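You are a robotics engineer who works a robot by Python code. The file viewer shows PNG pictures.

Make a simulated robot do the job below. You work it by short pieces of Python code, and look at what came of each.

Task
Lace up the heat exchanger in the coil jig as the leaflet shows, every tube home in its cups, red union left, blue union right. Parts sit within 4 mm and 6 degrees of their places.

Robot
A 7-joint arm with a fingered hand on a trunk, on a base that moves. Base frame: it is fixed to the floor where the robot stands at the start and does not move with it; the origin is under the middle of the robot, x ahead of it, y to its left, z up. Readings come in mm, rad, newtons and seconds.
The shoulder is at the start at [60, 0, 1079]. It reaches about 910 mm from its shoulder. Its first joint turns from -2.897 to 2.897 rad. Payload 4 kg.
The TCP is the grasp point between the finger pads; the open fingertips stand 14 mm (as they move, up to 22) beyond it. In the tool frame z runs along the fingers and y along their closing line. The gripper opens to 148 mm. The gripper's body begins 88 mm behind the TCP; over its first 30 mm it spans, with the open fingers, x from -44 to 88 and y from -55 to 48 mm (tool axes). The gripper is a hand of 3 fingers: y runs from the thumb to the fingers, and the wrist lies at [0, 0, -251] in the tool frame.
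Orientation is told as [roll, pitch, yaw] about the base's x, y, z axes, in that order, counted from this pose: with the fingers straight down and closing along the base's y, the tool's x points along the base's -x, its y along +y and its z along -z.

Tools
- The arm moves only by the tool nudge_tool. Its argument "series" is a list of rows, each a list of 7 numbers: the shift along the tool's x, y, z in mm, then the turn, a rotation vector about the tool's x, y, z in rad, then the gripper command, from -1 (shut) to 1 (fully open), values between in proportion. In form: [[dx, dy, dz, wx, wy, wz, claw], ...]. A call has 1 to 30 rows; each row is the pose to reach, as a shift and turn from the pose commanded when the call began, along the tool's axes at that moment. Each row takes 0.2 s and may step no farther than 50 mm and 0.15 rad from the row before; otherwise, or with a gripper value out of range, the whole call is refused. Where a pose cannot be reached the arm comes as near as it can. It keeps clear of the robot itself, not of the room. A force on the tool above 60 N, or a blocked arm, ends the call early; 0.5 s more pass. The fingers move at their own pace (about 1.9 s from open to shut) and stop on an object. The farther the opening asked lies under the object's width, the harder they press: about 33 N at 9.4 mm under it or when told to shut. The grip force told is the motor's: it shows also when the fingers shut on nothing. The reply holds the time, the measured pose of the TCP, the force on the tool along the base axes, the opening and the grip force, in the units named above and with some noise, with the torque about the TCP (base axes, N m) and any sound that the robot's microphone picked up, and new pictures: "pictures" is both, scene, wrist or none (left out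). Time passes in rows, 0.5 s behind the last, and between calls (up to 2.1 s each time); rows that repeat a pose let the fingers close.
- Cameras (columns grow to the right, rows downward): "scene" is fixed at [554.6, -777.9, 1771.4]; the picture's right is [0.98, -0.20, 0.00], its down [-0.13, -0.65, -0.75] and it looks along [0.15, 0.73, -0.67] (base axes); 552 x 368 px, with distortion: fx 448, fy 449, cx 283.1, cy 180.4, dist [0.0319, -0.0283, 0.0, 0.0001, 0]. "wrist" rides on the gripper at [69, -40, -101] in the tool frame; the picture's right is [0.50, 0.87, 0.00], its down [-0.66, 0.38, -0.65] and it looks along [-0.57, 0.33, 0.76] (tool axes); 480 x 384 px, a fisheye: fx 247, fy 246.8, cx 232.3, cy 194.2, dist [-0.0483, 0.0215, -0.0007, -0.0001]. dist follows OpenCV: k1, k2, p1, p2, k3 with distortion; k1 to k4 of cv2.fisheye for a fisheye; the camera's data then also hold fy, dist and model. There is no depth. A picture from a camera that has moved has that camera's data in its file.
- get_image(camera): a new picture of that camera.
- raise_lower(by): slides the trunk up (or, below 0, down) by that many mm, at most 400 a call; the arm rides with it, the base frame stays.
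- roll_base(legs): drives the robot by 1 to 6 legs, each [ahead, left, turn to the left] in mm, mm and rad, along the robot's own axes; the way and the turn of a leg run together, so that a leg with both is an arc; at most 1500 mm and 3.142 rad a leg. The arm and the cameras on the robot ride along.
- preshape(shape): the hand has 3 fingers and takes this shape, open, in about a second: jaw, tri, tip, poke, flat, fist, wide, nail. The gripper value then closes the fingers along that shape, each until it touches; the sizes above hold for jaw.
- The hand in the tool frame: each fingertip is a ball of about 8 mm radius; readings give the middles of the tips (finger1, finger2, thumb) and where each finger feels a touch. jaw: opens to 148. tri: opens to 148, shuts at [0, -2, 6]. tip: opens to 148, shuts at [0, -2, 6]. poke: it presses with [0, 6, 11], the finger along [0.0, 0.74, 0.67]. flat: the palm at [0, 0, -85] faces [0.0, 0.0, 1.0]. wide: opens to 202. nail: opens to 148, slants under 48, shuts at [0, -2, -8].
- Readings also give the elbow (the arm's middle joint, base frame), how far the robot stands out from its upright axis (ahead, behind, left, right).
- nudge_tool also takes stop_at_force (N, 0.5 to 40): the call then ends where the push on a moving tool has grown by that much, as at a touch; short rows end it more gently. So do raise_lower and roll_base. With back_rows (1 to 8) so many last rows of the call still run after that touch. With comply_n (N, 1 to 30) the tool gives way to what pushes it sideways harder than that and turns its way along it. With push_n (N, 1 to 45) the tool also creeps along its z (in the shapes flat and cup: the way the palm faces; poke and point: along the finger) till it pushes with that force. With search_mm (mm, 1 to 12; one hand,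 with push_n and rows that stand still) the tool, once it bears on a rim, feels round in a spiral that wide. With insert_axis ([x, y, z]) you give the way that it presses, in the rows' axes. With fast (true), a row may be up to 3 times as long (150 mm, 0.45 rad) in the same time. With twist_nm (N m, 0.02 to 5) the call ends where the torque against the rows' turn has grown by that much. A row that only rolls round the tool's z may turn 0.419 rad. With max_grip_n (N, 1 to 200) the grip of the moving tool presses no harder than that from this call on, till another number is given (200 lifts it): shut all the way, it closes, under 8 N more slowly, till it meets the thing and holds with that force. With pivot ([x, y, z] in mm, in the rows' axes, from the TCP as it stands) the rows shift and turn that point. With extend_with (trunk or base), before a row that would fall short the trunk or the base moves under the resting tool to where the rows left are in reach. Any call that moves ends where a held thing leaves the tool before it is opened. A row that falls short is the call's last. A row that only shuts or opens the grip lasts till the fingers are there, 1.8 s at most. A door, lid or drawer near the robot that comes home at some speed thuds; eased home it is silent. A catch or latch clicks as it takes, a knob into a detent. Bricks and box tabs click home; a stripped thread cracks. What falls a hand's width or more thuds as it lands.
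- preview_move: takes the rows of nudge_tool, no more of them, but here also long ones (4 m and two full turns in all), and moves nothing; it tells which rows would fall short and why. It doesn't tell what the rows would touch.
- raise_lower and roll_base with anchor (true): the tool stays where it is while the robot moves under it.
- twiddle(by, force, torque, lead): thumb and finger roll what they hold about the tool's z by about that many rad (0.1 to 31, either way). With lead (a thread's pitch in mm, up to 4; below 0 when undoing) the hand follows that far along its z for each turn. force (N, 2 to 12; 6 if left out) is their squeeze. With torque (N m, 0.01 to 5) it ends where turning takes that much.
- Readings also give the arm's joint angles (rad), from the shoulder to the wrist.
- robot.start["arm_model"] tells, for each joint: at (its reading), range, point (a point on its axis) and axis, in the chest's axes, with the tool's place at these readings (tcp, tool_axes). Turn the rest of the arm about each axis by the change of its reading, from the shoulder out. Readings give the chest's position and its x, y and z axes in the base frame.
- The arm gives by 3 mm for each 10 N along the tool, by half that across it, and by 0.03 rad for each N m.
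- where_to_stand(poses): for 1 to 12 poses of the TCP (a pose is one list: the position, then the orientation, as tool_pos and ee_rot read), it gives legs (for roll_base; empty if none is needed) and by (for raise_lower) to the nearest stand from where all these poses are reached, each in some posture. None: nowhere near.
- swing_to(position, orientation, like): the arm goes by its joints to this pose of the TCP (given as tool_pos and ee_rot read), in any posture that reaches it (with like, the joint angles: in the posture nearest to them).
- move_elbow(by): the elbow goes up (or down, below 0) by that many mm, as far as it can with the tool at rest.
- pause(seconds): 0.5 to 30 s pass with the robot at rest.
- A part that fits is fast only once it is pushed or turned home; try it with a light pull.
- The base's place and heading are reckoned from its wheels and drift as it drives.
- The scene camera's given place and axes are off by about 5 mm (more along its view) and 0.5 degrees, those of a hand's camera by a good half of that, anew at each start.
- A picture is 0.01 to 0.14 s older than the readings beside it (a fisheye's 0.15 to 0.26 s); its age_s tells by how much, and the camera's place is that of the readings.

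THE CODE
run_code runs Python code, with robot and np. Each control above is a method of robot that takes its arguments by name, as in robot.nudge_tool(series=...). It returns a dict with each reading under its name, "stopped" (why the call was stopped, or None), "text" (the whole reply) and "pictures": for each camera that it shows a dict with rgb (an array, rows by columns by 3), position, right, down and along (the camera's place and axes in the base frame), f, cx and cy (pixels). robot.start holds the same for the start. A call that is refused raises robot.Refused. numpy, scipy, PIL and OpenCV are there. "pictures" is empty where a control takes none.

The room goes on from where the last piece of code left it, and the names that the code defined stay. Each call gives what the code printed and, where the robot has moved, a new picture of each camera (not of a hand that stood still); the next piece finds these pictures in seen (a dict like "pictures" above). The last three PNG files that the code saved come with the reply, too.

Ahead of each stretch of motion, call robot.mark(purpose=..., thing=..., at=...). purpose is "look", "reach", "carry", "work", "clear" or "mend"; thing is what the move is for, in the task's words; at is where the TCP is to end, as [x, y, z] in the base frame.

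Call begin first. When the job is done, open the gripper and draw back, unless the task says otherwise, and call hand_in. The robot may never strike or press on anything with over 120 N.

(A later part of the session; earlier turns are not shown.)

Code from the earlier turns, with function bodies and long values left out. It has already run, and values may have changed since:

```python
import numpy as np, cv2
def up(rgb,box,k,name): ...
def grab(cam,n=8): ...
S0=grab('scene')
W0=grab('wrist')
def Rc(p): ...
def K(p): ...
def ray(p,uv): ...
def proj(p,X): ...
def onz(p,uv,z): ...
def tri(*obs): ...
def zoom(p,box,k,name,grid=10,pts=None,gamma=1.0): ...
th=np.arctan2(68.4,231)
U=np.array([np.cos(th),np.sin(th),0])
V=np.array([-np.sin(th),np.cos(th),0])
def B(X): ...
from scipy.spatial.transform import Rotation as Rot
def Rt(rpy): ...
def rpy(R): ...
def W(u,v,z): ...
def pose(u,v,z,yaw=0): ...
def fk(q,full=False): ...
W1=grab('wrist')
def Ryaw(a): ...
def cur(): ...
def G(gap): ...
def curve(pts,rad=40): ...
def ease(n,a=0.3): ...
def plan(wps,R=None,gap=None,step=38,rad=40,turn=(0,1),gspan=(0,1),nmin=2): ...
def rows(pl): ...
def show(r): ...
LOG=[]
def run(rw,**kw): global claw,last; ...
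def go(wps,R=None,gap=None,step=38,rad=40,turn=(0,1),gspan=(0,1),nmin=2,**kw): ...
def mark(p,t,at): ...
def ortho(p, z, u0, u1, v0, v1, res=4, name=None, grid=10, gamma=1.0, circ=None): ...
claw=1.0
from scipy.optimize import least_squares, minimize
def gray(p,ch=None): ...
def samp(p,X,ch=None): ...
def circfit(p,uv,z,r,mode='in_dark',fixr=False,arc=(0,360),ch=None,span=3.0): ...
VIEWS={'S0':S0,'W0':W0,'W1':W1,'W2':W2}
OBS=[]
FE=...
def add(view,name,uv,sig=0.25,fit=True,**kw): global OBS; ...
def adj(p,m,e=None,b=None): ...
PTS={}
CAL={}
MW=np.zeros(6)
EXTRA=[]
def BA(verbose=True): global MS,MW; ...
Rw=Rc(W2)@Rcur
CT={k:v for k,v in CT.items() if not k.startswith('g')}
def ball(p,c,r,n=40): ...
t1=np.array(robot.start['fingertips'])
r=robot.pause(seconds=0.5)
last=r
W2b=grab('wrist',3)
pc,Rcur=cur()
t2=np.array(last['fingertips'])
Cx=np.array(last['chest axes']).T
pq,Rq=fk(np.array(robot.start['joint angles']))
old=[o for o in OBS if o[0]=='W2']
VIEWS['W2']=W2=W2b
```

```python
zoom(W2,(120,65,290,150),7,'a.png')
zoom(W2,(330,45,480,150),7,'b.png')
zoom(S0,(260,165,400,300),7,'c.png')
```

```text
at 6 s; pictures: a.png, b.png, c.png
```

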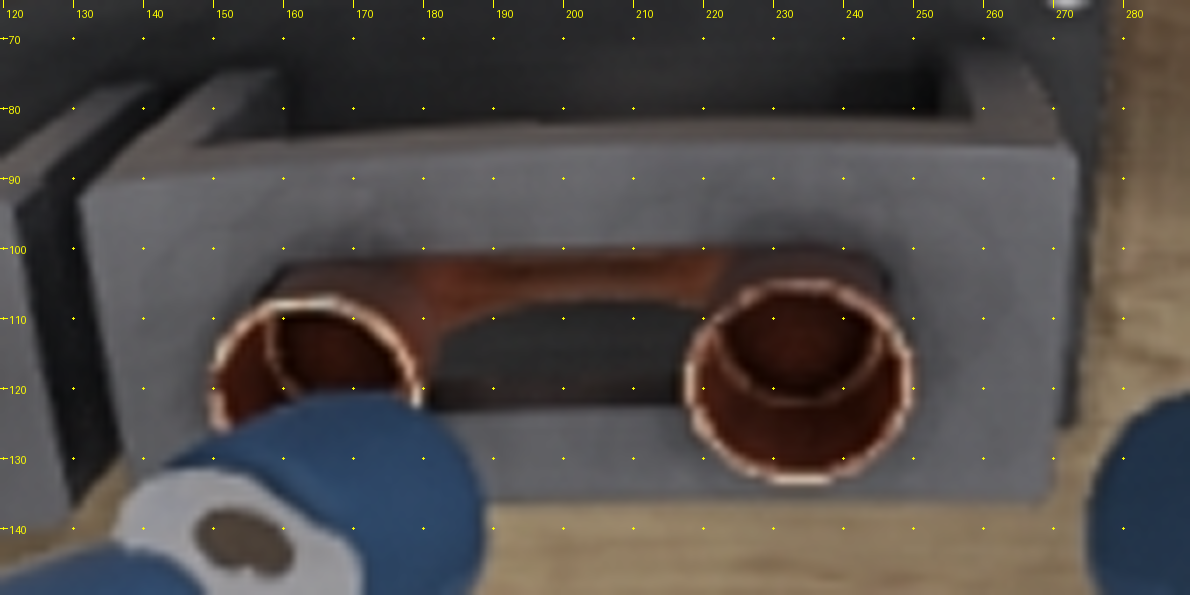

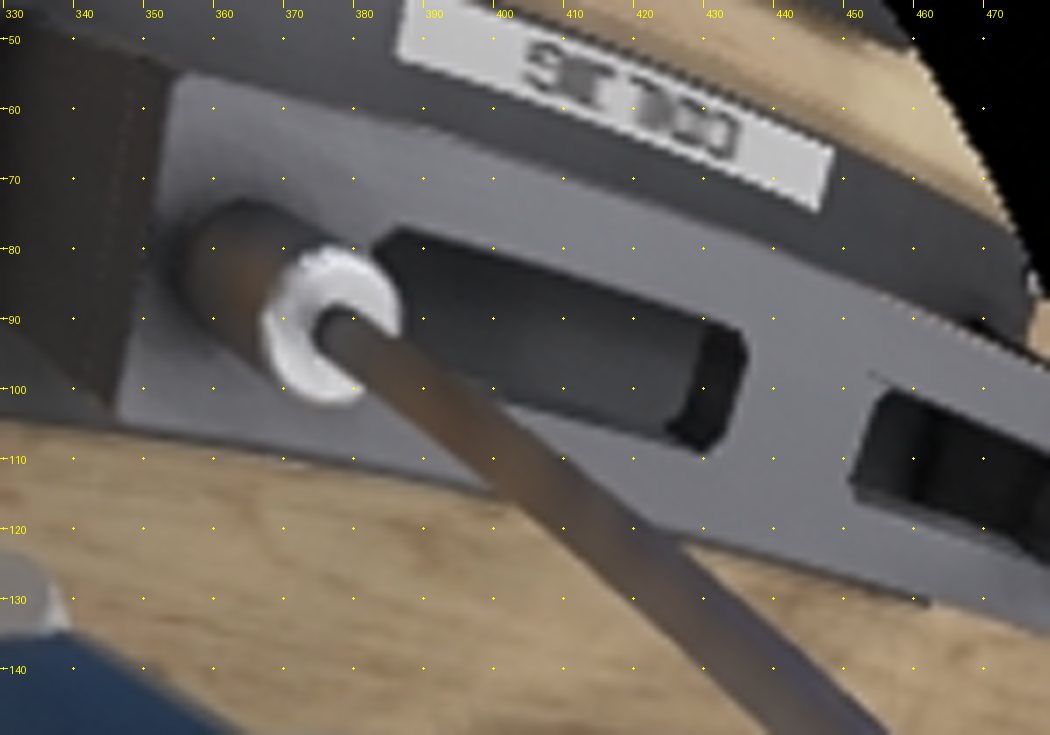

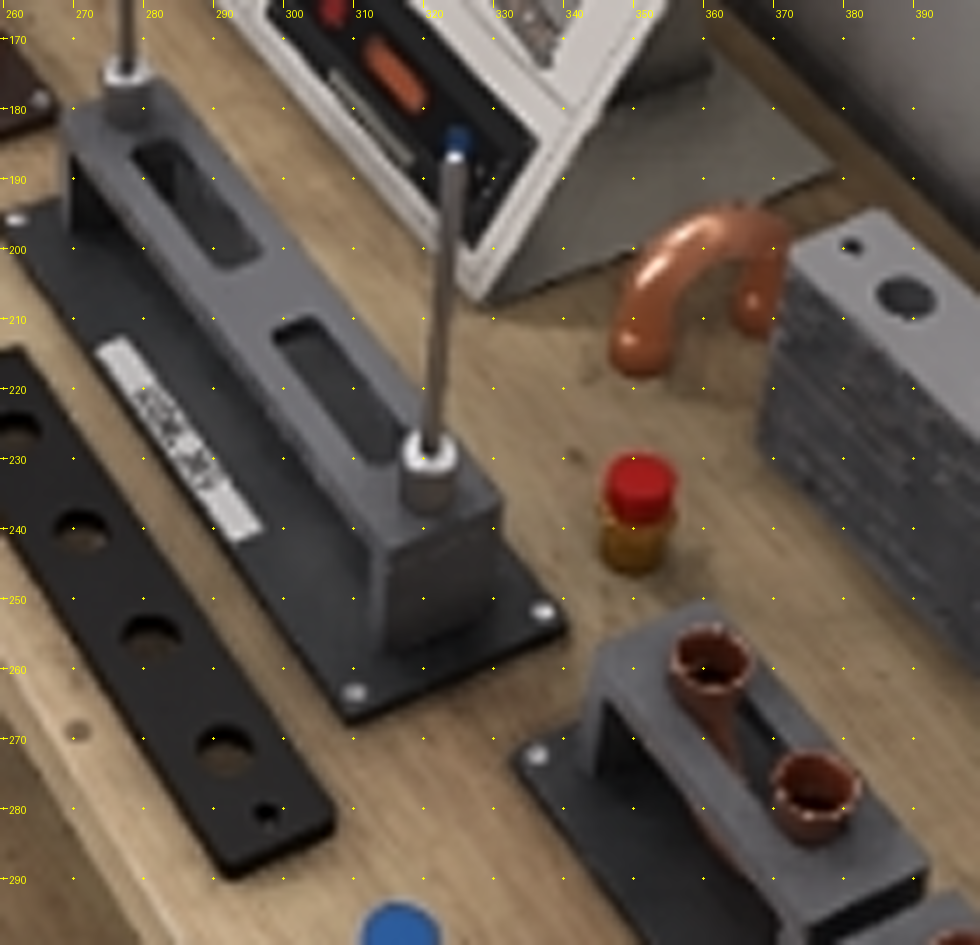

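```python
def T(*a): 
    X,e=tri(*[(CAL[v],uv) for v,uv in a]); return B(X),[float(np.linalg.norm(x).round(1)) for x in e]
print('holder FL',T(('W2',(273.3,85.5)),('S0',(344.5,257.5))))
print('holder BL',T(('W2',(270,135.7)),('S0',(360,250.3))))
print('holder FR',T(('W2',(130.7,92.7)),('S0',(374.5,296))))
print('jig BR',T(('W2',(346.2,104.3)),('S0',(331.2,236))))
print('jig FR',T(('W2',(354.3,54.5)),('S0',(314,242.7))))
print('bench knot',T(('W1',(310.8,79.7)),('S0',(270.7,268.8)),('W0',(198.7,182.7))))
print('bench knot',T(('W1',(364.3,137)),('S0',(245,210)),('W0',(271.3,203.5))))
print('bench knot',T(('W1',(264,158)),('S0',(341.8,229.6))))
ortho(CAL['W2'],890,-30,50,-150,130,4,'a.png')
ortho(CAL['W1'],890,-30,50,-150,150,4,'b.png')
ortho(CAL['W2'],890,10,80,-340,-200,7,'c.png')
```

```text
holder FL (array([  22.4, -207.6,  890.2]), [1.2, 0.4])
holder BL (array([  72.6, -206.1,  888.8]), [0.6, 0.2])
holder FR (array([  21.4, -334.9,  892.9]), [1.1, 0.4])
jig BR (array([  32.3, -133.7,  891. ]), [0.6, 0.2])
jig FR (array([ -18.5, -132.4,  889.6]), [1.6, 0.6])
bench knot (array([-131.4, -103.3,  817.7]), [0.3, 0.1, 0.1])
bench knot (array([-100.7,  128.9,  815.5]), [0.2, 0.1, 0.1])
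bench knot (array([108.7, -78.5, 823.1]), [0.0, 0.0])
at 6 s; pictures: a.png, b.png, c.png
```

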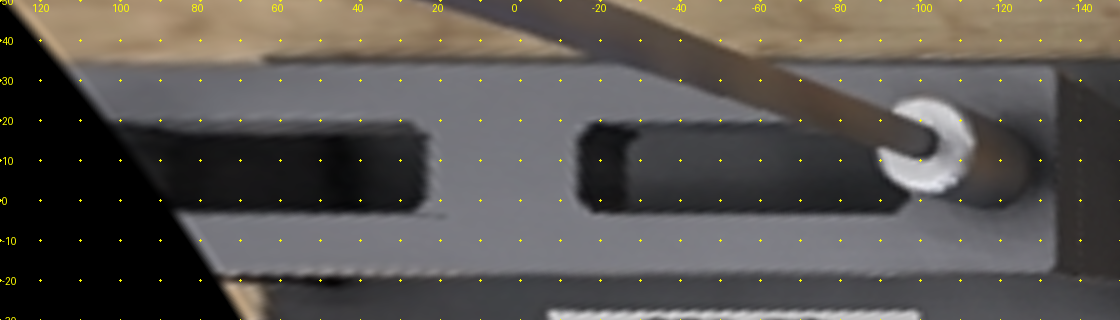

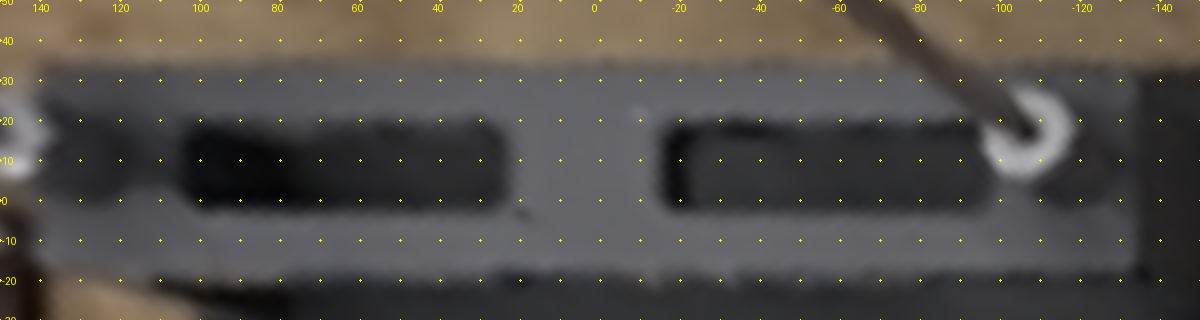

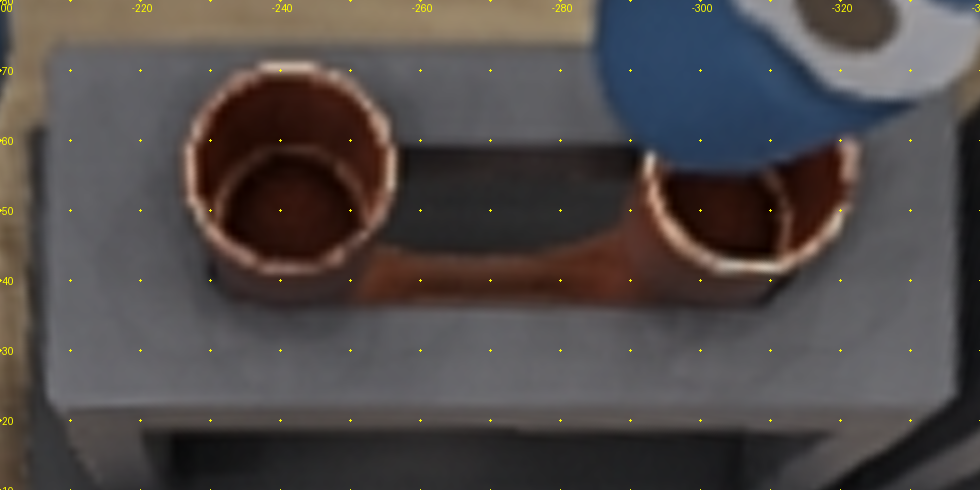

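```python
a_=np.array([-0.5675,0.3276,0.7554]); a_/=np.linalg.norm(a_); r_=np.array([0.5,0.866025,0]); RW=np.array([r_,np.cross(a_,r_),a_]); CW=np.array([69.28,-40,-100.7])
def camtool(p):
    R=Rc(p).T@RW; return p['position']-R@CW,R
def cur():
    p=robot.get_image(camera='wrist')['pictures']['wrist']; return camtool(p)
def show(r):
    e=np.degrees(np.array(r['ee_rot'])-[0,0,th]).round(2); p,R=cur()
    print('t',r['t'],'stop',r['stopped'],'| uvz',B(r['tool_pos']),'rpy',e,'| cam',B(p),np.degrees(rpy(R)-[0,0,th]).round(2),'\n    F',r['wrist_force'],'M',r['moment'],'gap',r['finger_gap'],'grip',r['grip_force'])
    known=('t:','tool_pos','ee_rot','wrist_force','moment','finger_gap','grip_force','shape','elbow','robot x','stands out','chest','joints allow')
    for l in r['text'].split('\n'):
        if not l.startswith(known): print('   ',l)
show(last)
mark('reach','first bend with cups',W(47,-241.6,908))
r=go([W(47.2,-241.6,950),W(47.2,-241.6,908)],R=Ryaw(-30),gap=44,step=25,rad=25)
W3=grab('wrist',4); VIEWS['W3']=W3
zoom(W3,(100,100,360,270),4,'a.png')
```

```text
t 6.2 stop None | uvz [  38.3 -242.  1001.9] rpy [  0.17  -0.11 -29.84] | cam [  40.2 -241.  1000.9] [  0.09  -0.05 -29.74] 
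    F [-0.4, 0.4, -0.3] M [0.03, 0.02, -0.01] gap 54.3 grip 0.1
    mean force: [0.52, 0.1, -0.04]
    fingertips: [[30.8, 16.8, 6.2], [-31.1, 16.9, 5.9], [0.5, -35.3, 6.0]]
    joint angles: [0.623, 0.225, 0.382, 1.948, -0.096, 0.986, -1.246]
    trunk travel left (down, up): [-514.0, 76.0]
t 7.8 stop None | uvz [  45.2 -243.8  908.1] rpy [  0.17   0.06 -30.19] | cam [  46.6 -243.2  908.2] [  0.07   0.26 -30.28] 
    F [-1.4, -0.2, 8.4] M [-0.06, 0.16, -0.03] gap 43.8 grip 0.2
    fingertips: [[24.9, 14.5, 6.1], [-24.1, 14.9, 5.9], [0.4, -30.4, 6.4]]
    touch: [[24.6, 13.4, 14.8], -, [-0.4, -31.4, 15.1]]
    joint angles: [0.602, 0.414, 0.375, 2.025, -0.216, 0.742, -1.138]
    trunk travel left (down, up): [-514.0, 76.0]
at 8 s; pictures: scene, wrist, a.png
```

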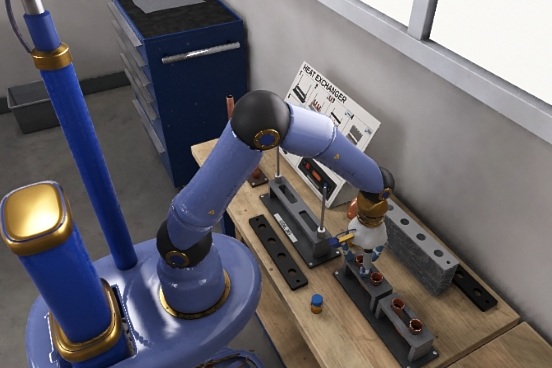

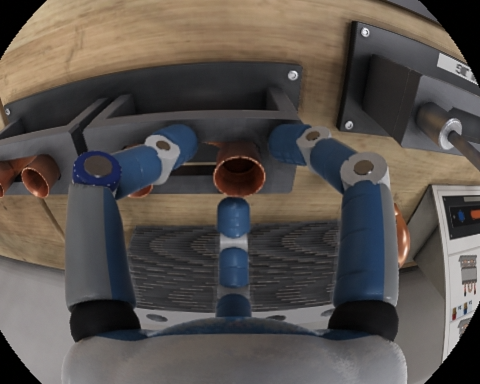

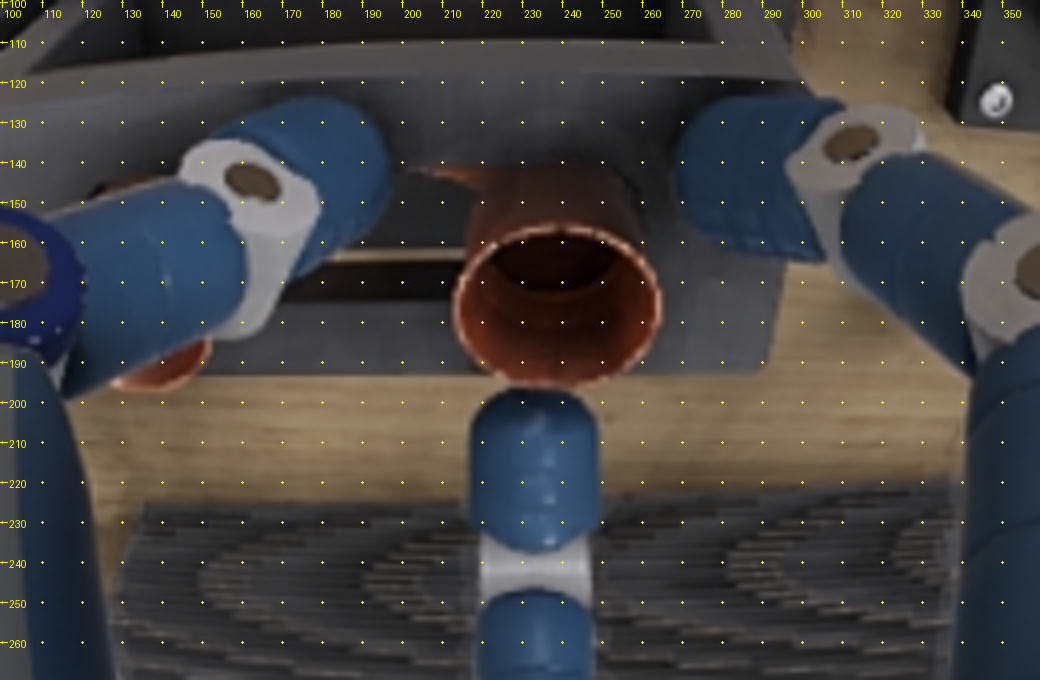

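```python
def cal(p): return adj(p,MW)
def auto(view,names,**kw):
    p=cal(VIEWS[view])
    for n in names:
        z,r,m=FE[n]; FE[n]=(PTS[n][2],r,m); add(view,n,proj(p,PTS[n]),**kw)
auto('W3',['c1','c3','hFL','jFR','jBR','colR','hFR'])
for v,uv in [('W2',(270,135.7)),('S0',(360,250.3)),('W3',(291.5,192.7))]: add(v,'hBLtop',uv,0.6,False)
for v,uv in [('W2',(273.3,85.5)),('S0',(344.5,257.5)),('W3',(298.5,119.5))]: add(v,'hFLtop',uv,0.7,False)
EXTRA.append(lambda X,m:[(X['hBLtop'][2]-893.2)/.7,(X['hFLtop'][2]-893.2)/.7])
BA()
print(proj(cal(W3),camtool(W3)[0]+np.array([[0,0,0],[0,0,5.]])))
```

```text
W3 c1 [238.98 177.8 ] d [ 0.2 -4.1] r 12.7 q 4.8
W3 c3 [ 34.47 182.74] d [ 1.  -3.1] r 12.7 q 4.5
W3 hFL [292.5   74.92] d [-0.1 -1.3] r 3.8 q 8.8
W3 jFR [365.04  31.97] d [-0.4 -0.7] r 3.7 q 8.9
W3 jBR [348.74 124.82] d [-0.1 -1.4] r 3.9 q 8.4
W3 colR [450.54 133.63] d [-0.8 -2.5] r 10.4 q 4.9
W3 hFR [  7.08 111.42] d [ 0.9 -1.6] r 3.9 q 6.8
wrist [-0.86  3.02  1.07] [-0.19  0.03  0.05] sd [1.8  2.01 1.77] [0.14 0.17 0.21] scene [ 3.2 -1.  -8.5] [ 0.4   0.05 -0.21] base [-2.247e+00  1.600e-02  2.000e-03]
c1 [  47.5 -240.5  908.9] [2.1 1.8 1.8] S0:0.2 W1:0.3 W2:0.1 W3:0.1
c2 [  47.2 -300.5  909.2] [2.2 1.9 2.6] S0:0.1 W1:0.1
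c3 [  47.1 -380.6  909.1] [2.  1.7 1.7] S0:0.1 W1:0.1 W2:0.2 W3:0.1
c4 [  47.  -440.7  909.1] [2.  1.7 1.9] S0:0.0 W1:0.1 W2:0.0
colR [   7. -117.  916.] [2.3 2.  1.7] S0:0.1 W1:0.1 W2:0.1 W3:0.1
f1 [ 205.2 -142.9  927. ] [2.5 2.3 2.2] S0:0.1 W1:0.1 W0:0.4 W2:0.1
f2 [ 207.6 -203.   927. ] [2.4 2.  2.1] S0:0.0 W1:0.2 W0:0.2 W2:0.1
f3 [ 209.6 -263.2  927.2] [2.4 2.1 2.5] S0:0.1 W1:0.1 W0:0.2
f4 [ 211.7 -323.3  927.3] [2.2 1.9 1.9] S0:0.0 W1:0.1 W0:0.0 W2:0.0
fL [ 204.  -110.7  927. ] [2.6 2.5 2.4] S0:0.1 W1:0.1 W2:0.0
fR [ 212.8 -355.3  927.3] [2.1 1.9 1.9] S0:0.0 W1:0.1 W2:0.1
hBLtop [  71.2 -206.   893.2] [2.4 2.  0.7] W2:0.3 S0:0.8 W3:0.3
hFL [  10.8 -197.9  826.4] [2.1 1.9 2.3] S0:0.1 W1:0.3 W0:0.7 W2:0.0 W3:0.1
hFLtop [  20.6 -208.5  893.1] [2.2 2.  0.7] W2:2.5 S0:0.4 W3:0.7
hFR [   9.9 -481.5  829.4] [2.  1.8 2. ] W1:0.1 W2:0.1 W3:0.0
jBR [  49.4 -142.5  828.5] [2.3 2.2 2.5] S0:0.3 W1:0.2 W2:0.1 W3:0.0
jFL [-34.2 151.1 828.1] [3.  3.5 3.3] S0:0.5 W1:0.2 W0:0.4
jFR [ -34.6 -141.9  827.9] [2.2 2.  2. ] S0:0.1 W1:0.2 W0:0.1 W2:0.1 W3:0.1
rodL [   7.5  126.2 1061.3] [3.5 4.6 3.5] S0:0.0 W0:0.1
rodR [   7.  -117.2 1062.7] [2.5 2.8 3. ] S0:0.5 W0:0.5 W1:0.2
tBR [  8.1 213.7 832.2] [3.2 3.9 3.4] S0:0.2 W1:0.2 W0:0.2
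tFR [-34.7 218.  827.2] [3.2 3.9 3.5] S0:0.3 W1:0.2 W0:0.2
[[233.79599622 176.78995101]
 [233.88610855 182.77460991]]
at 8 s; pictures: none, as the robot has not moved
```

```python
EXTRA.append(lambda X,m:(proj(adj(dict(CT,position=CW,right=RW[0],down=RW[1],along=RW[2]),m),np.array([0,0,6.]))[0]-232.7)/.3)
CMD=[W(46.7,-243.0,906.6),Ryaw(-30.1)]
meas=cur
def cur(): return CMD[0].copy(),CMD[1].copy()
def show(r):
    e=np.degrees(np.array(r['ee_rot'])-[0,0,th]).round(2); p,R=meas()
    print('t',r['t'],'stop',r['stopped'],'| uvz',B(r['tool_pos']),'| cam',B(p),np.degrees(rpy(R)-[0,0,th]).round(2),'| cmd',B(CMD[0]),np.degrees(rpy(CMD[1])-[0,0,th]).round(2))
    F=np.array(r['wrist_force']); M=np.array(r['moment'])
    print('    F(uvz)',np.round([F@U,F@V,F[2]],1),'M',np.round([M@U,M@V,M[2]],2),'gap',r['finger_gap'],'grip',r['grip_force'])
    known=('t:','tool_pos','ee_rot','wrist_force','moment','finger_gap','grip_force','shape','elbow','robot x','stands out','chest','joints allow')
    for l in r['text'].split('\n'):
        if not l.startswith(known): print('   ',l)
def run(rw,**kw):
    global last,claw
    r=robot.nudge_tool(series=rw,**kw); last=r; claw=rw[-1][6]; LOG.append(r)
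    if r['stopped'] or any(k in kw for k in ('push_n','comply_n')):
        CMD[:]=meas()
    else:
        p,R=cur(); CMD[:]=[p+R@np.array(rw[-1][:3]),R@Rot.from_rotvec(rw[-1][3:6]).as_matrix()]
    show(r); return r
p=W(47.5,-240.7,909.8); R=Ryaw(-30)
r=run(rows([(p,R,G(42)),(p,R,-1)]),max_grip_n=20)
W4=grab('wrist',4); VIEWS['W4']=W4
zoom(W4,(100,100,360,270),4,'a.png')
```

```text
t 8.7 stop None | uvz [  46.5 -241.6  910.7] | cam [  47.8 -242.6  909.3] [  0.19   0.11 -30.33] | cmd [  47.5 -240.7  909.8] [  0.   0. -30.]
    F(uvz) [-0.1  0.1  0.4] M [0.   0.01 0.  ] gap 29.3 grip 0.0
    fingertips: [[19.6, 12.4, 5.5], [-20.1, 11.9, 5.5], [0.4, -22.5, 6.2]]
    joint angles: [0.599, 0.408, 0.377, 2.025, -0.213, 0.747, -1.134]
    trunk travel left (down, up): [-514.0, 76.0]
at 9 s; pictures: scene, wrist, a.png
```

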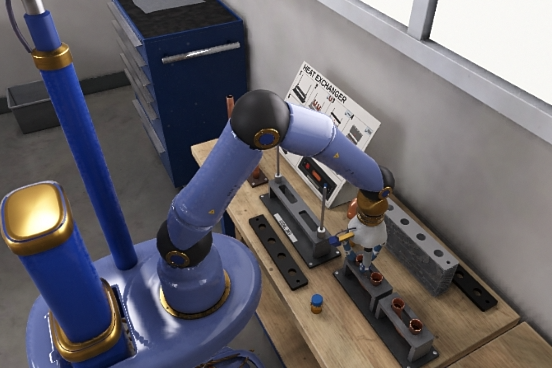

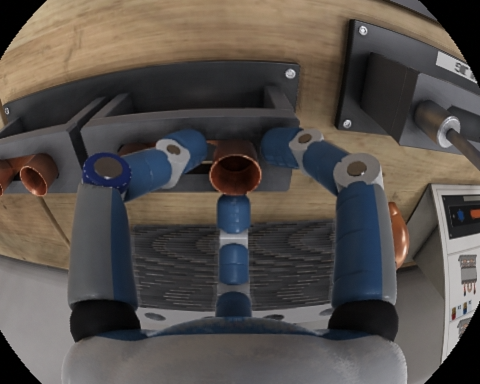

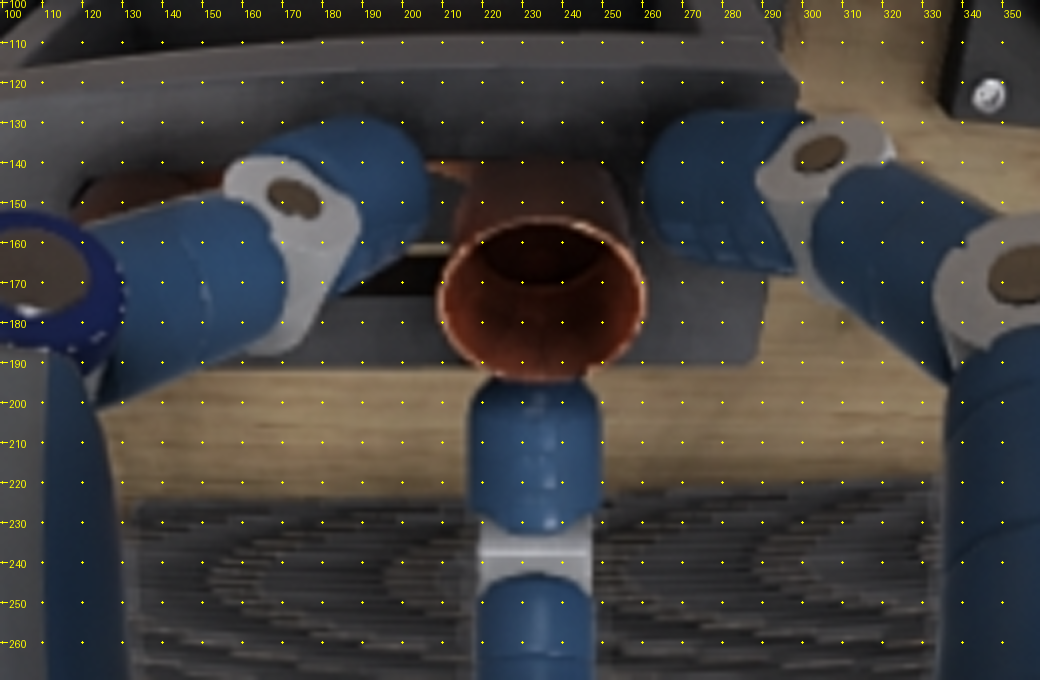

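```python
auto('W4',['c1','c3','hFL','jFR','jBR','colR','hFR'])
def pnp(view,names=None):
    p=cal(VIEWS[view]); os=[o for o in OBS if o[0]==view and o[1] in PTS and (names is None or o[1] in names)]
    f=lambda e: np.r_[np.concatenate([(proj(adj(p,np.zeros(6),e),PTS[o[1]])-o[2])/o[3] for o in os]),e/np.array([3,3,3,.004,.004,.004])]
    e=least_squares(f,np.zeros(6),x_scale=[1,1,1,.002,.002,.002],loss='soft_l1').x
    q=adj(VIEWS[view],np.zeros(6),e); pt,Rt_=camtool(q); print(view,'tool by picture',B(pt),np.degrees(rpy(Rt_)-[0,0,th]).round(2),'given',B(camtool(VIEWS[view])[0]),'res',np.abs(f(e)[:-6]).max().round(1))
    return adj(p,np.zeros(6),e)
for v in ('W1','W2','W3','W4'): pnp(v)
r=run([[0,0,0,0,0,0,-1]],max_grip_n=20)
```

```text
W4 c1 [235.07 175.77] d [-2.7 -0.1] r 12.8 q 4.5
W4 c3 [ 32.79 181.23] d [-1.  -0.5] r 12.7 q 4.7
W4 hFL [290.07  73.34] d [-1.5  0.2] r 3.8 q 8.6
W4 jFR [362.83  30.13] d [-1.2  0.1] r 3.7 q 8.8
W4 jBR [346.97 123.51] d [-1.1  0.4] r 3.9 q 8.2
W4 colR [448.77 131.56] d [-1.2 -0. ] r 10.4 q 4.8
W4 hFR [  6.43 110.59] d [-0.1 -0.2] r 4.0 q 7.2
W1 tool by picture [ -88.3 -286.7 1269.8] [-0.01 -0.08  0.04] given [ -88.1 -286.8 1269.7] res 1.2
W2 tool by picture [  39.7 -241.2 1000. ] [  0.09  -0.03 -29.81] given [  40.2 -241.  1000.9] res 3.5
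W3 tool by picture [  47.  -243.2  908.8] [ 1.000e-02  2.700e-01 -3.025e+01] given [  46.6 -243.2  908.2] res 1.0
W4 tool by picture [  47.8 -241.2  909.4] [-1.000e-02  1.600e-01 -3.026e+01] given [  47.8 -242.6  909.3] res 0.4
t 9.4 stop None | uvz [  46.4 -242.6  911. ] | cam [  47.7 -242.7  909. ] [  0.18   0.14 -30.32] | cmd [  47.5 -240.7  909.8] [  0.   0. -30.]
    F(uvz) [-0.7 -0.8  0.2] M [ 0.01 -0.    0.05] gap 21.8 grip 14.1
    mean force: [0.21, -0.16, 0.42]
    fingertips: [[16.6, 10.4, 6.1], [-16.0, 8.4, 5.2], [-0.4, -17.5, 5.9]]
    touch: [[13.0, 7.8, 6.8], [-11.4, 8.4, 4.8], [1.9, -12.0, 6.3]]
    joint angles: [0.599, 0.41, 0.377, 2.025, -0.213, 0.745, -1.134]
    trunk travel left (down, up): [-514.0, 76.0]
at 9 s; pictures: scene, wrist
```

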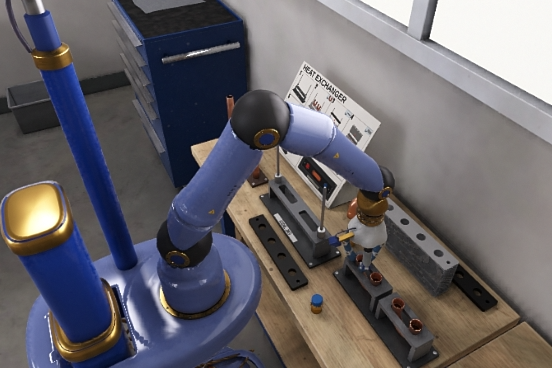

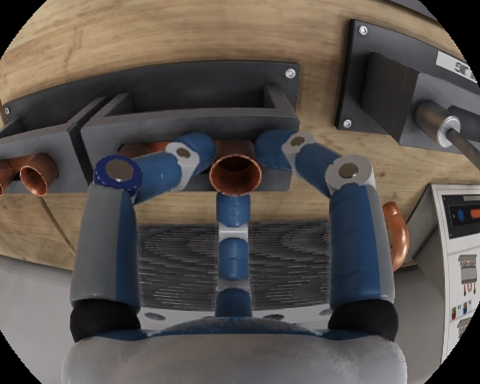

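```python
mark('carry','first bend with cups',W(7.3,-25,910))
r=go([W(47.5,-240.7,1005)],R=Ryaw(-30),step=22)
W5=grab('wrist',4); VIEWS['W5']=W5; S5=grab('scene',4)
zoom(W5,(60,90,320,250),4,'a.png'); zoom(S5,(320,190,420,300),7,'b.png')
```

```text
t 11.0 stop None | uvz [  46.3 -240.9 1005.4] | cam [  47.4 -240.7 1005.2] [  0.15   0.13 -30.27] | cmd [  47.5 -240.7 1005. ] [  0.   0. -30.]
    F(uvz) [-0.6  0.7 -0.6] M [ 0.01 -0.   -0.03] gap 22.1 grip 20.3
    fingertips: [[16.5, 9.6, 4.5], [-16.3, 7.9, 4.6], [-0.6, -16.3, 4.9]]
    touch: [[11.9, 9.1, 5.1], [-11.3, 6.7, 4.6], [1.0, -12.2, 4.8]]
    joint angles: [0.641, 0.244, 0.415, 1.911, -0.112, 1.009, -1.218]
    trunk travel left (down, up): [-514.0, 76.0]
at 11 s; pictures: scene, wrist, a.png, b.png
```

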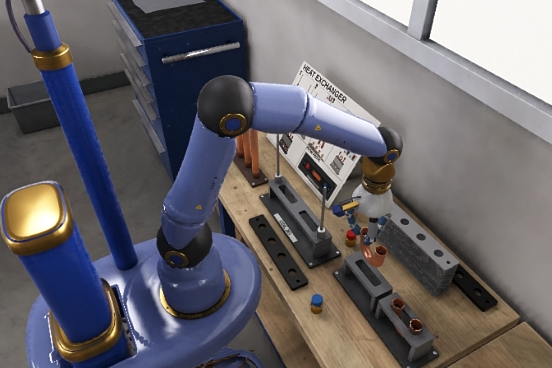

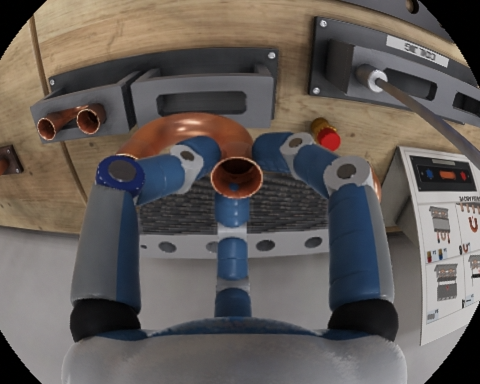

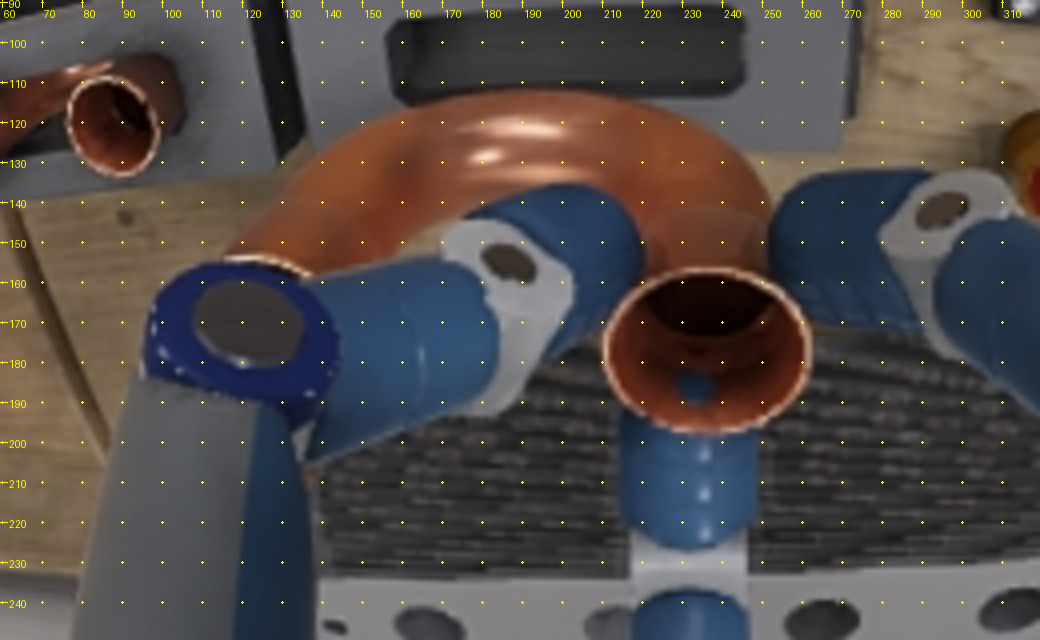

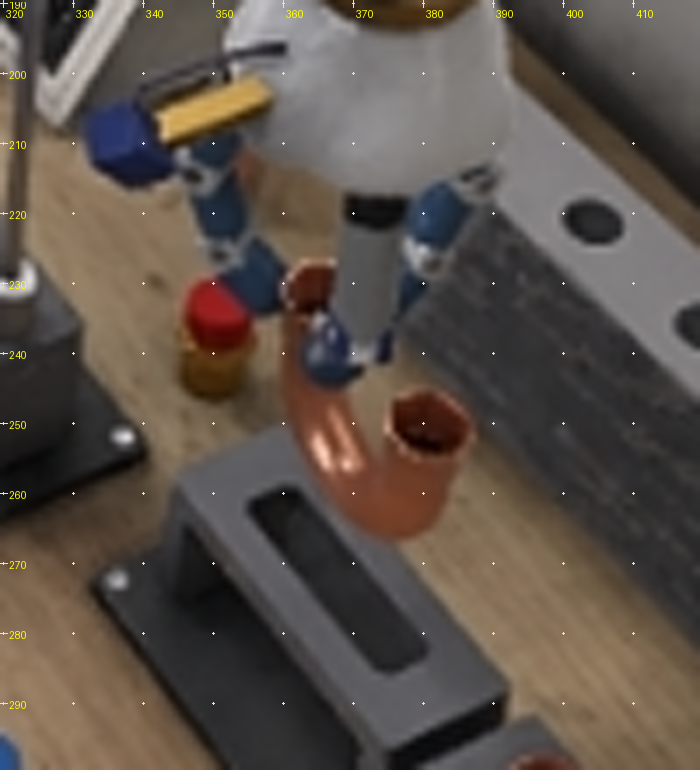

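```python
auto('W5',['c3','c4','hFL','jFR','jBR','colR','hFR','f1','f2','f4'])
C5=pnp('W5'); CS=adj(S5,MS)
def ring(c,r,n=np.array([0,0,1.]),k=40):
    a=np.cross(n,V); a/=np.linalg.norm(a); b=np.cross(n,a); t=np.linspace(0,2*np.pi,k,endpoint=False)
    return c+r*(np.cos(t)[:,None]*a+np.sin(t)[:,None]*b)
uv,rr,q=circfit(C5,(236,177),1005,12.8,'rim'); print(uv,rr,q,B(onz(C5,uv,1005)))
uv2,rr,q=circfit(CS,(381,249.6),1000,12.8,'rim'); print(uv2,rr,q)
for z in (1005,1000,995,990): print(z,B(onz(CS,uv2,z)),np.linalg.norm(onz(CS,uv2,z)-onz(C5,uv,1005)).round(1))
zoom(W5,(60,90,320,250),4,'a.png',pts=np.concatenate([proj(C5,ring(onz(CS,uv2,z),12.8)) for z in (1005,995)]))
```

```text
W5 c3 [ 87.38 121.27] d [-1.1  0.7] r 13.1 q 6.6
W5 c4 [ 45.68 128.8 ] d [-1.2  0.6] r 13.1 q 6.3
W5 hFL [271.39  54.99] d [ 0.7 -0.4] r 3.8 q 8.8
W5 jFR [323.07  23.16] d [ 1.5 -0.6] r 3.9 q 8.7
W5 jBR [315.93  90.31] d [1.4 0.1] r 4.0 q 8.1
W5 colR [377.48  80.71] d [2.3 0.5] r 10.3 q 6.2
W5 hFR [51.65 81.91] d [-1.1  0.3] r 4.0 q 8.0
W5 f1 [312.99 242.13] d [0.9 1.3] r 11.3 q 5.8
W5 f2 [265.09 245.25] d [0.6 1.4] r 11.4 q 5.7
W5 f4 [166.98 246.91] d [0.  1.2] r 11.3 q 4.9
W5 tool by picture [  47.8 -241.  1002.3] [  0.17  -0.04 -30.29] given [  47.4 -240.7 1005.2] res 0.8
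[236.38622198 178.4987562 ] 12.891612728848344 5.775028359281785 [  46.8 -239.7 1005. ]
[380.71115238 250.15530019] 13.639171259474965 4.3775135867485755
1005 [  44.3 -299.1 1005. ] 59.5
1000 [  47.5 -296.1 1000. ] 56.6
995 [  50.7 -293.1  995. ] 54.5
990 [  53.9 -290.1  990. ] 53.0
at 11 s; pictures: a.png
```

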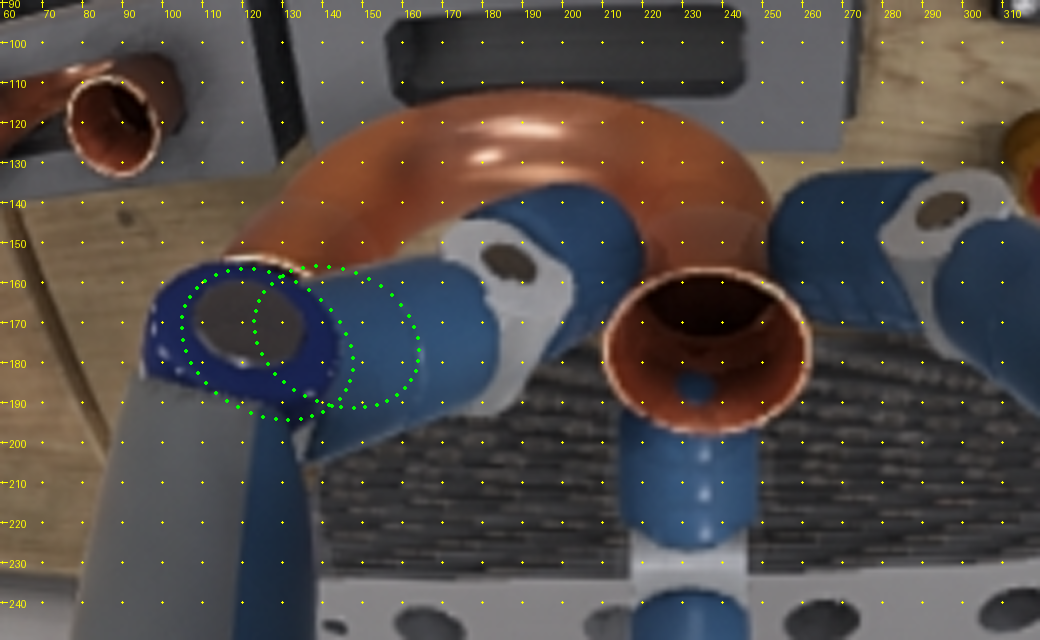

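```python
zoom(W5,(100,135,170,175),14,'a.png',grid=5,pts=np.concatenate([proj(C5,ring(W(u,-299.7,1002.5),12.8,k=80)) for u in (44,48)]))
print(B(onz(C5,uv,1002.5)))
for p_ in [(117,154.3),(123,153.7),(130,155),(136,158.5)]: print(B(onz(C5,p_,1002.5)))
ortho(C5,960,10,90,-330,-210,7,'b.png')
```

```text
[  48.7 -239.7 1002.5]
[  31.4 -301.7 1002.5]
[  31.3 -298.1 1002.5]
[  32.3 -294.2 1002.5]
[  34.7 -291.3 1002.5]
at 11 s; pictures: a.png, b.png
```

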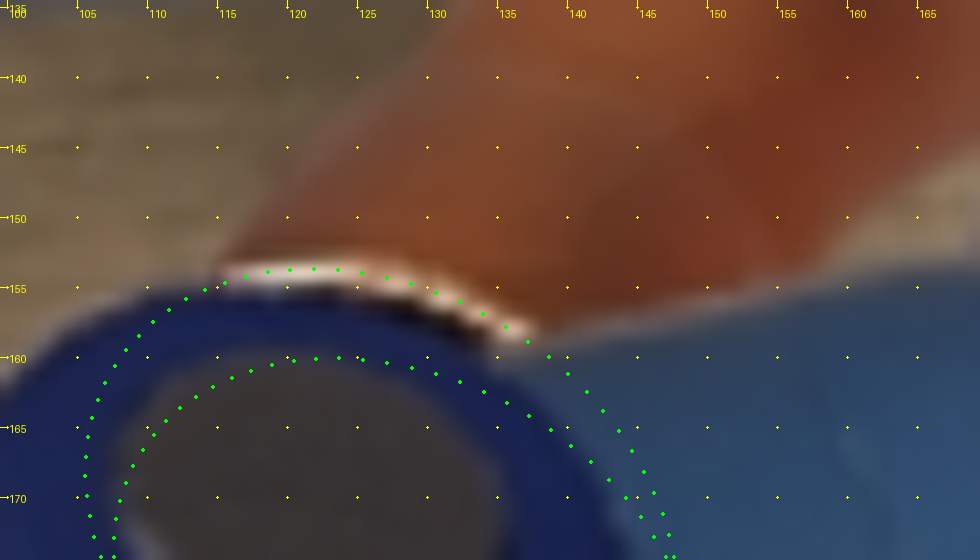

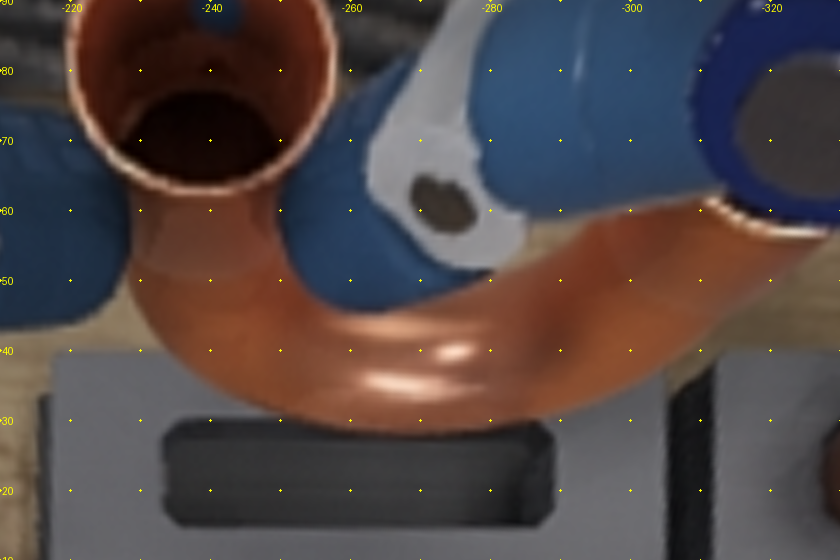

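```python
def ease(n,a=0.25,b=0.4):
    t=(np.arange(400)+.5)/400; v=np.minimum(1,np.minimum(0.2+t/a,((1-t)/b)**1.3)); c=np.r_[0,np.cumsum(v)]; c/=c[-1]
    return np.interp(np.arange(1,n+1)/n,np.linspace(0,1,401),c)
r=go([W(82,-190,1012),W(82,-50,1012),W(6.5,-26.3,1000),W(6.5,-26.3,975)],R=Ryaw(-25.6),step=38,rad=[40,45,15])
W6=grab('wrist',4); VIEWS['W6']=W6; S6=grab('scene',4)
zoom(W6,(20,30,480,270),3,'a.png',grid=20); zoom(S6,(260,140,380,280),7,'b.png')
```

```text
t 13.5 stop None | uvz [  4.8 -27.3 975. ] | cam [  6.4 -26.9 974.8] [ -0.1    0.24 -25.7 ] | cmd [  6.5 -26.3 975. ] [  0.    0.  -25.6]
    F(uvz) [-0.8  0.4 -0.6] M [ 0.01 -0.    0.  ] gap 22.1 grip 20.1
    fingertips: [[18.1, 9.8, 5.5], [-15.0, 9.7, 5.8], [-0.6, -16.3, 4.9]]
    touch: [[13.3, 9.3, 5.4], [-10.7, 9.4, 5.4], [0.8, -10.6, 5.1]]
    joint angles: [0.223, 0.192, 0.565, 2.101, -0.133, 0.883, -0.703]
    trunk travel left (down, up): [-514.0, 76.0]
at 14 s; pictures: scene, wrist, a.png, b.png
```

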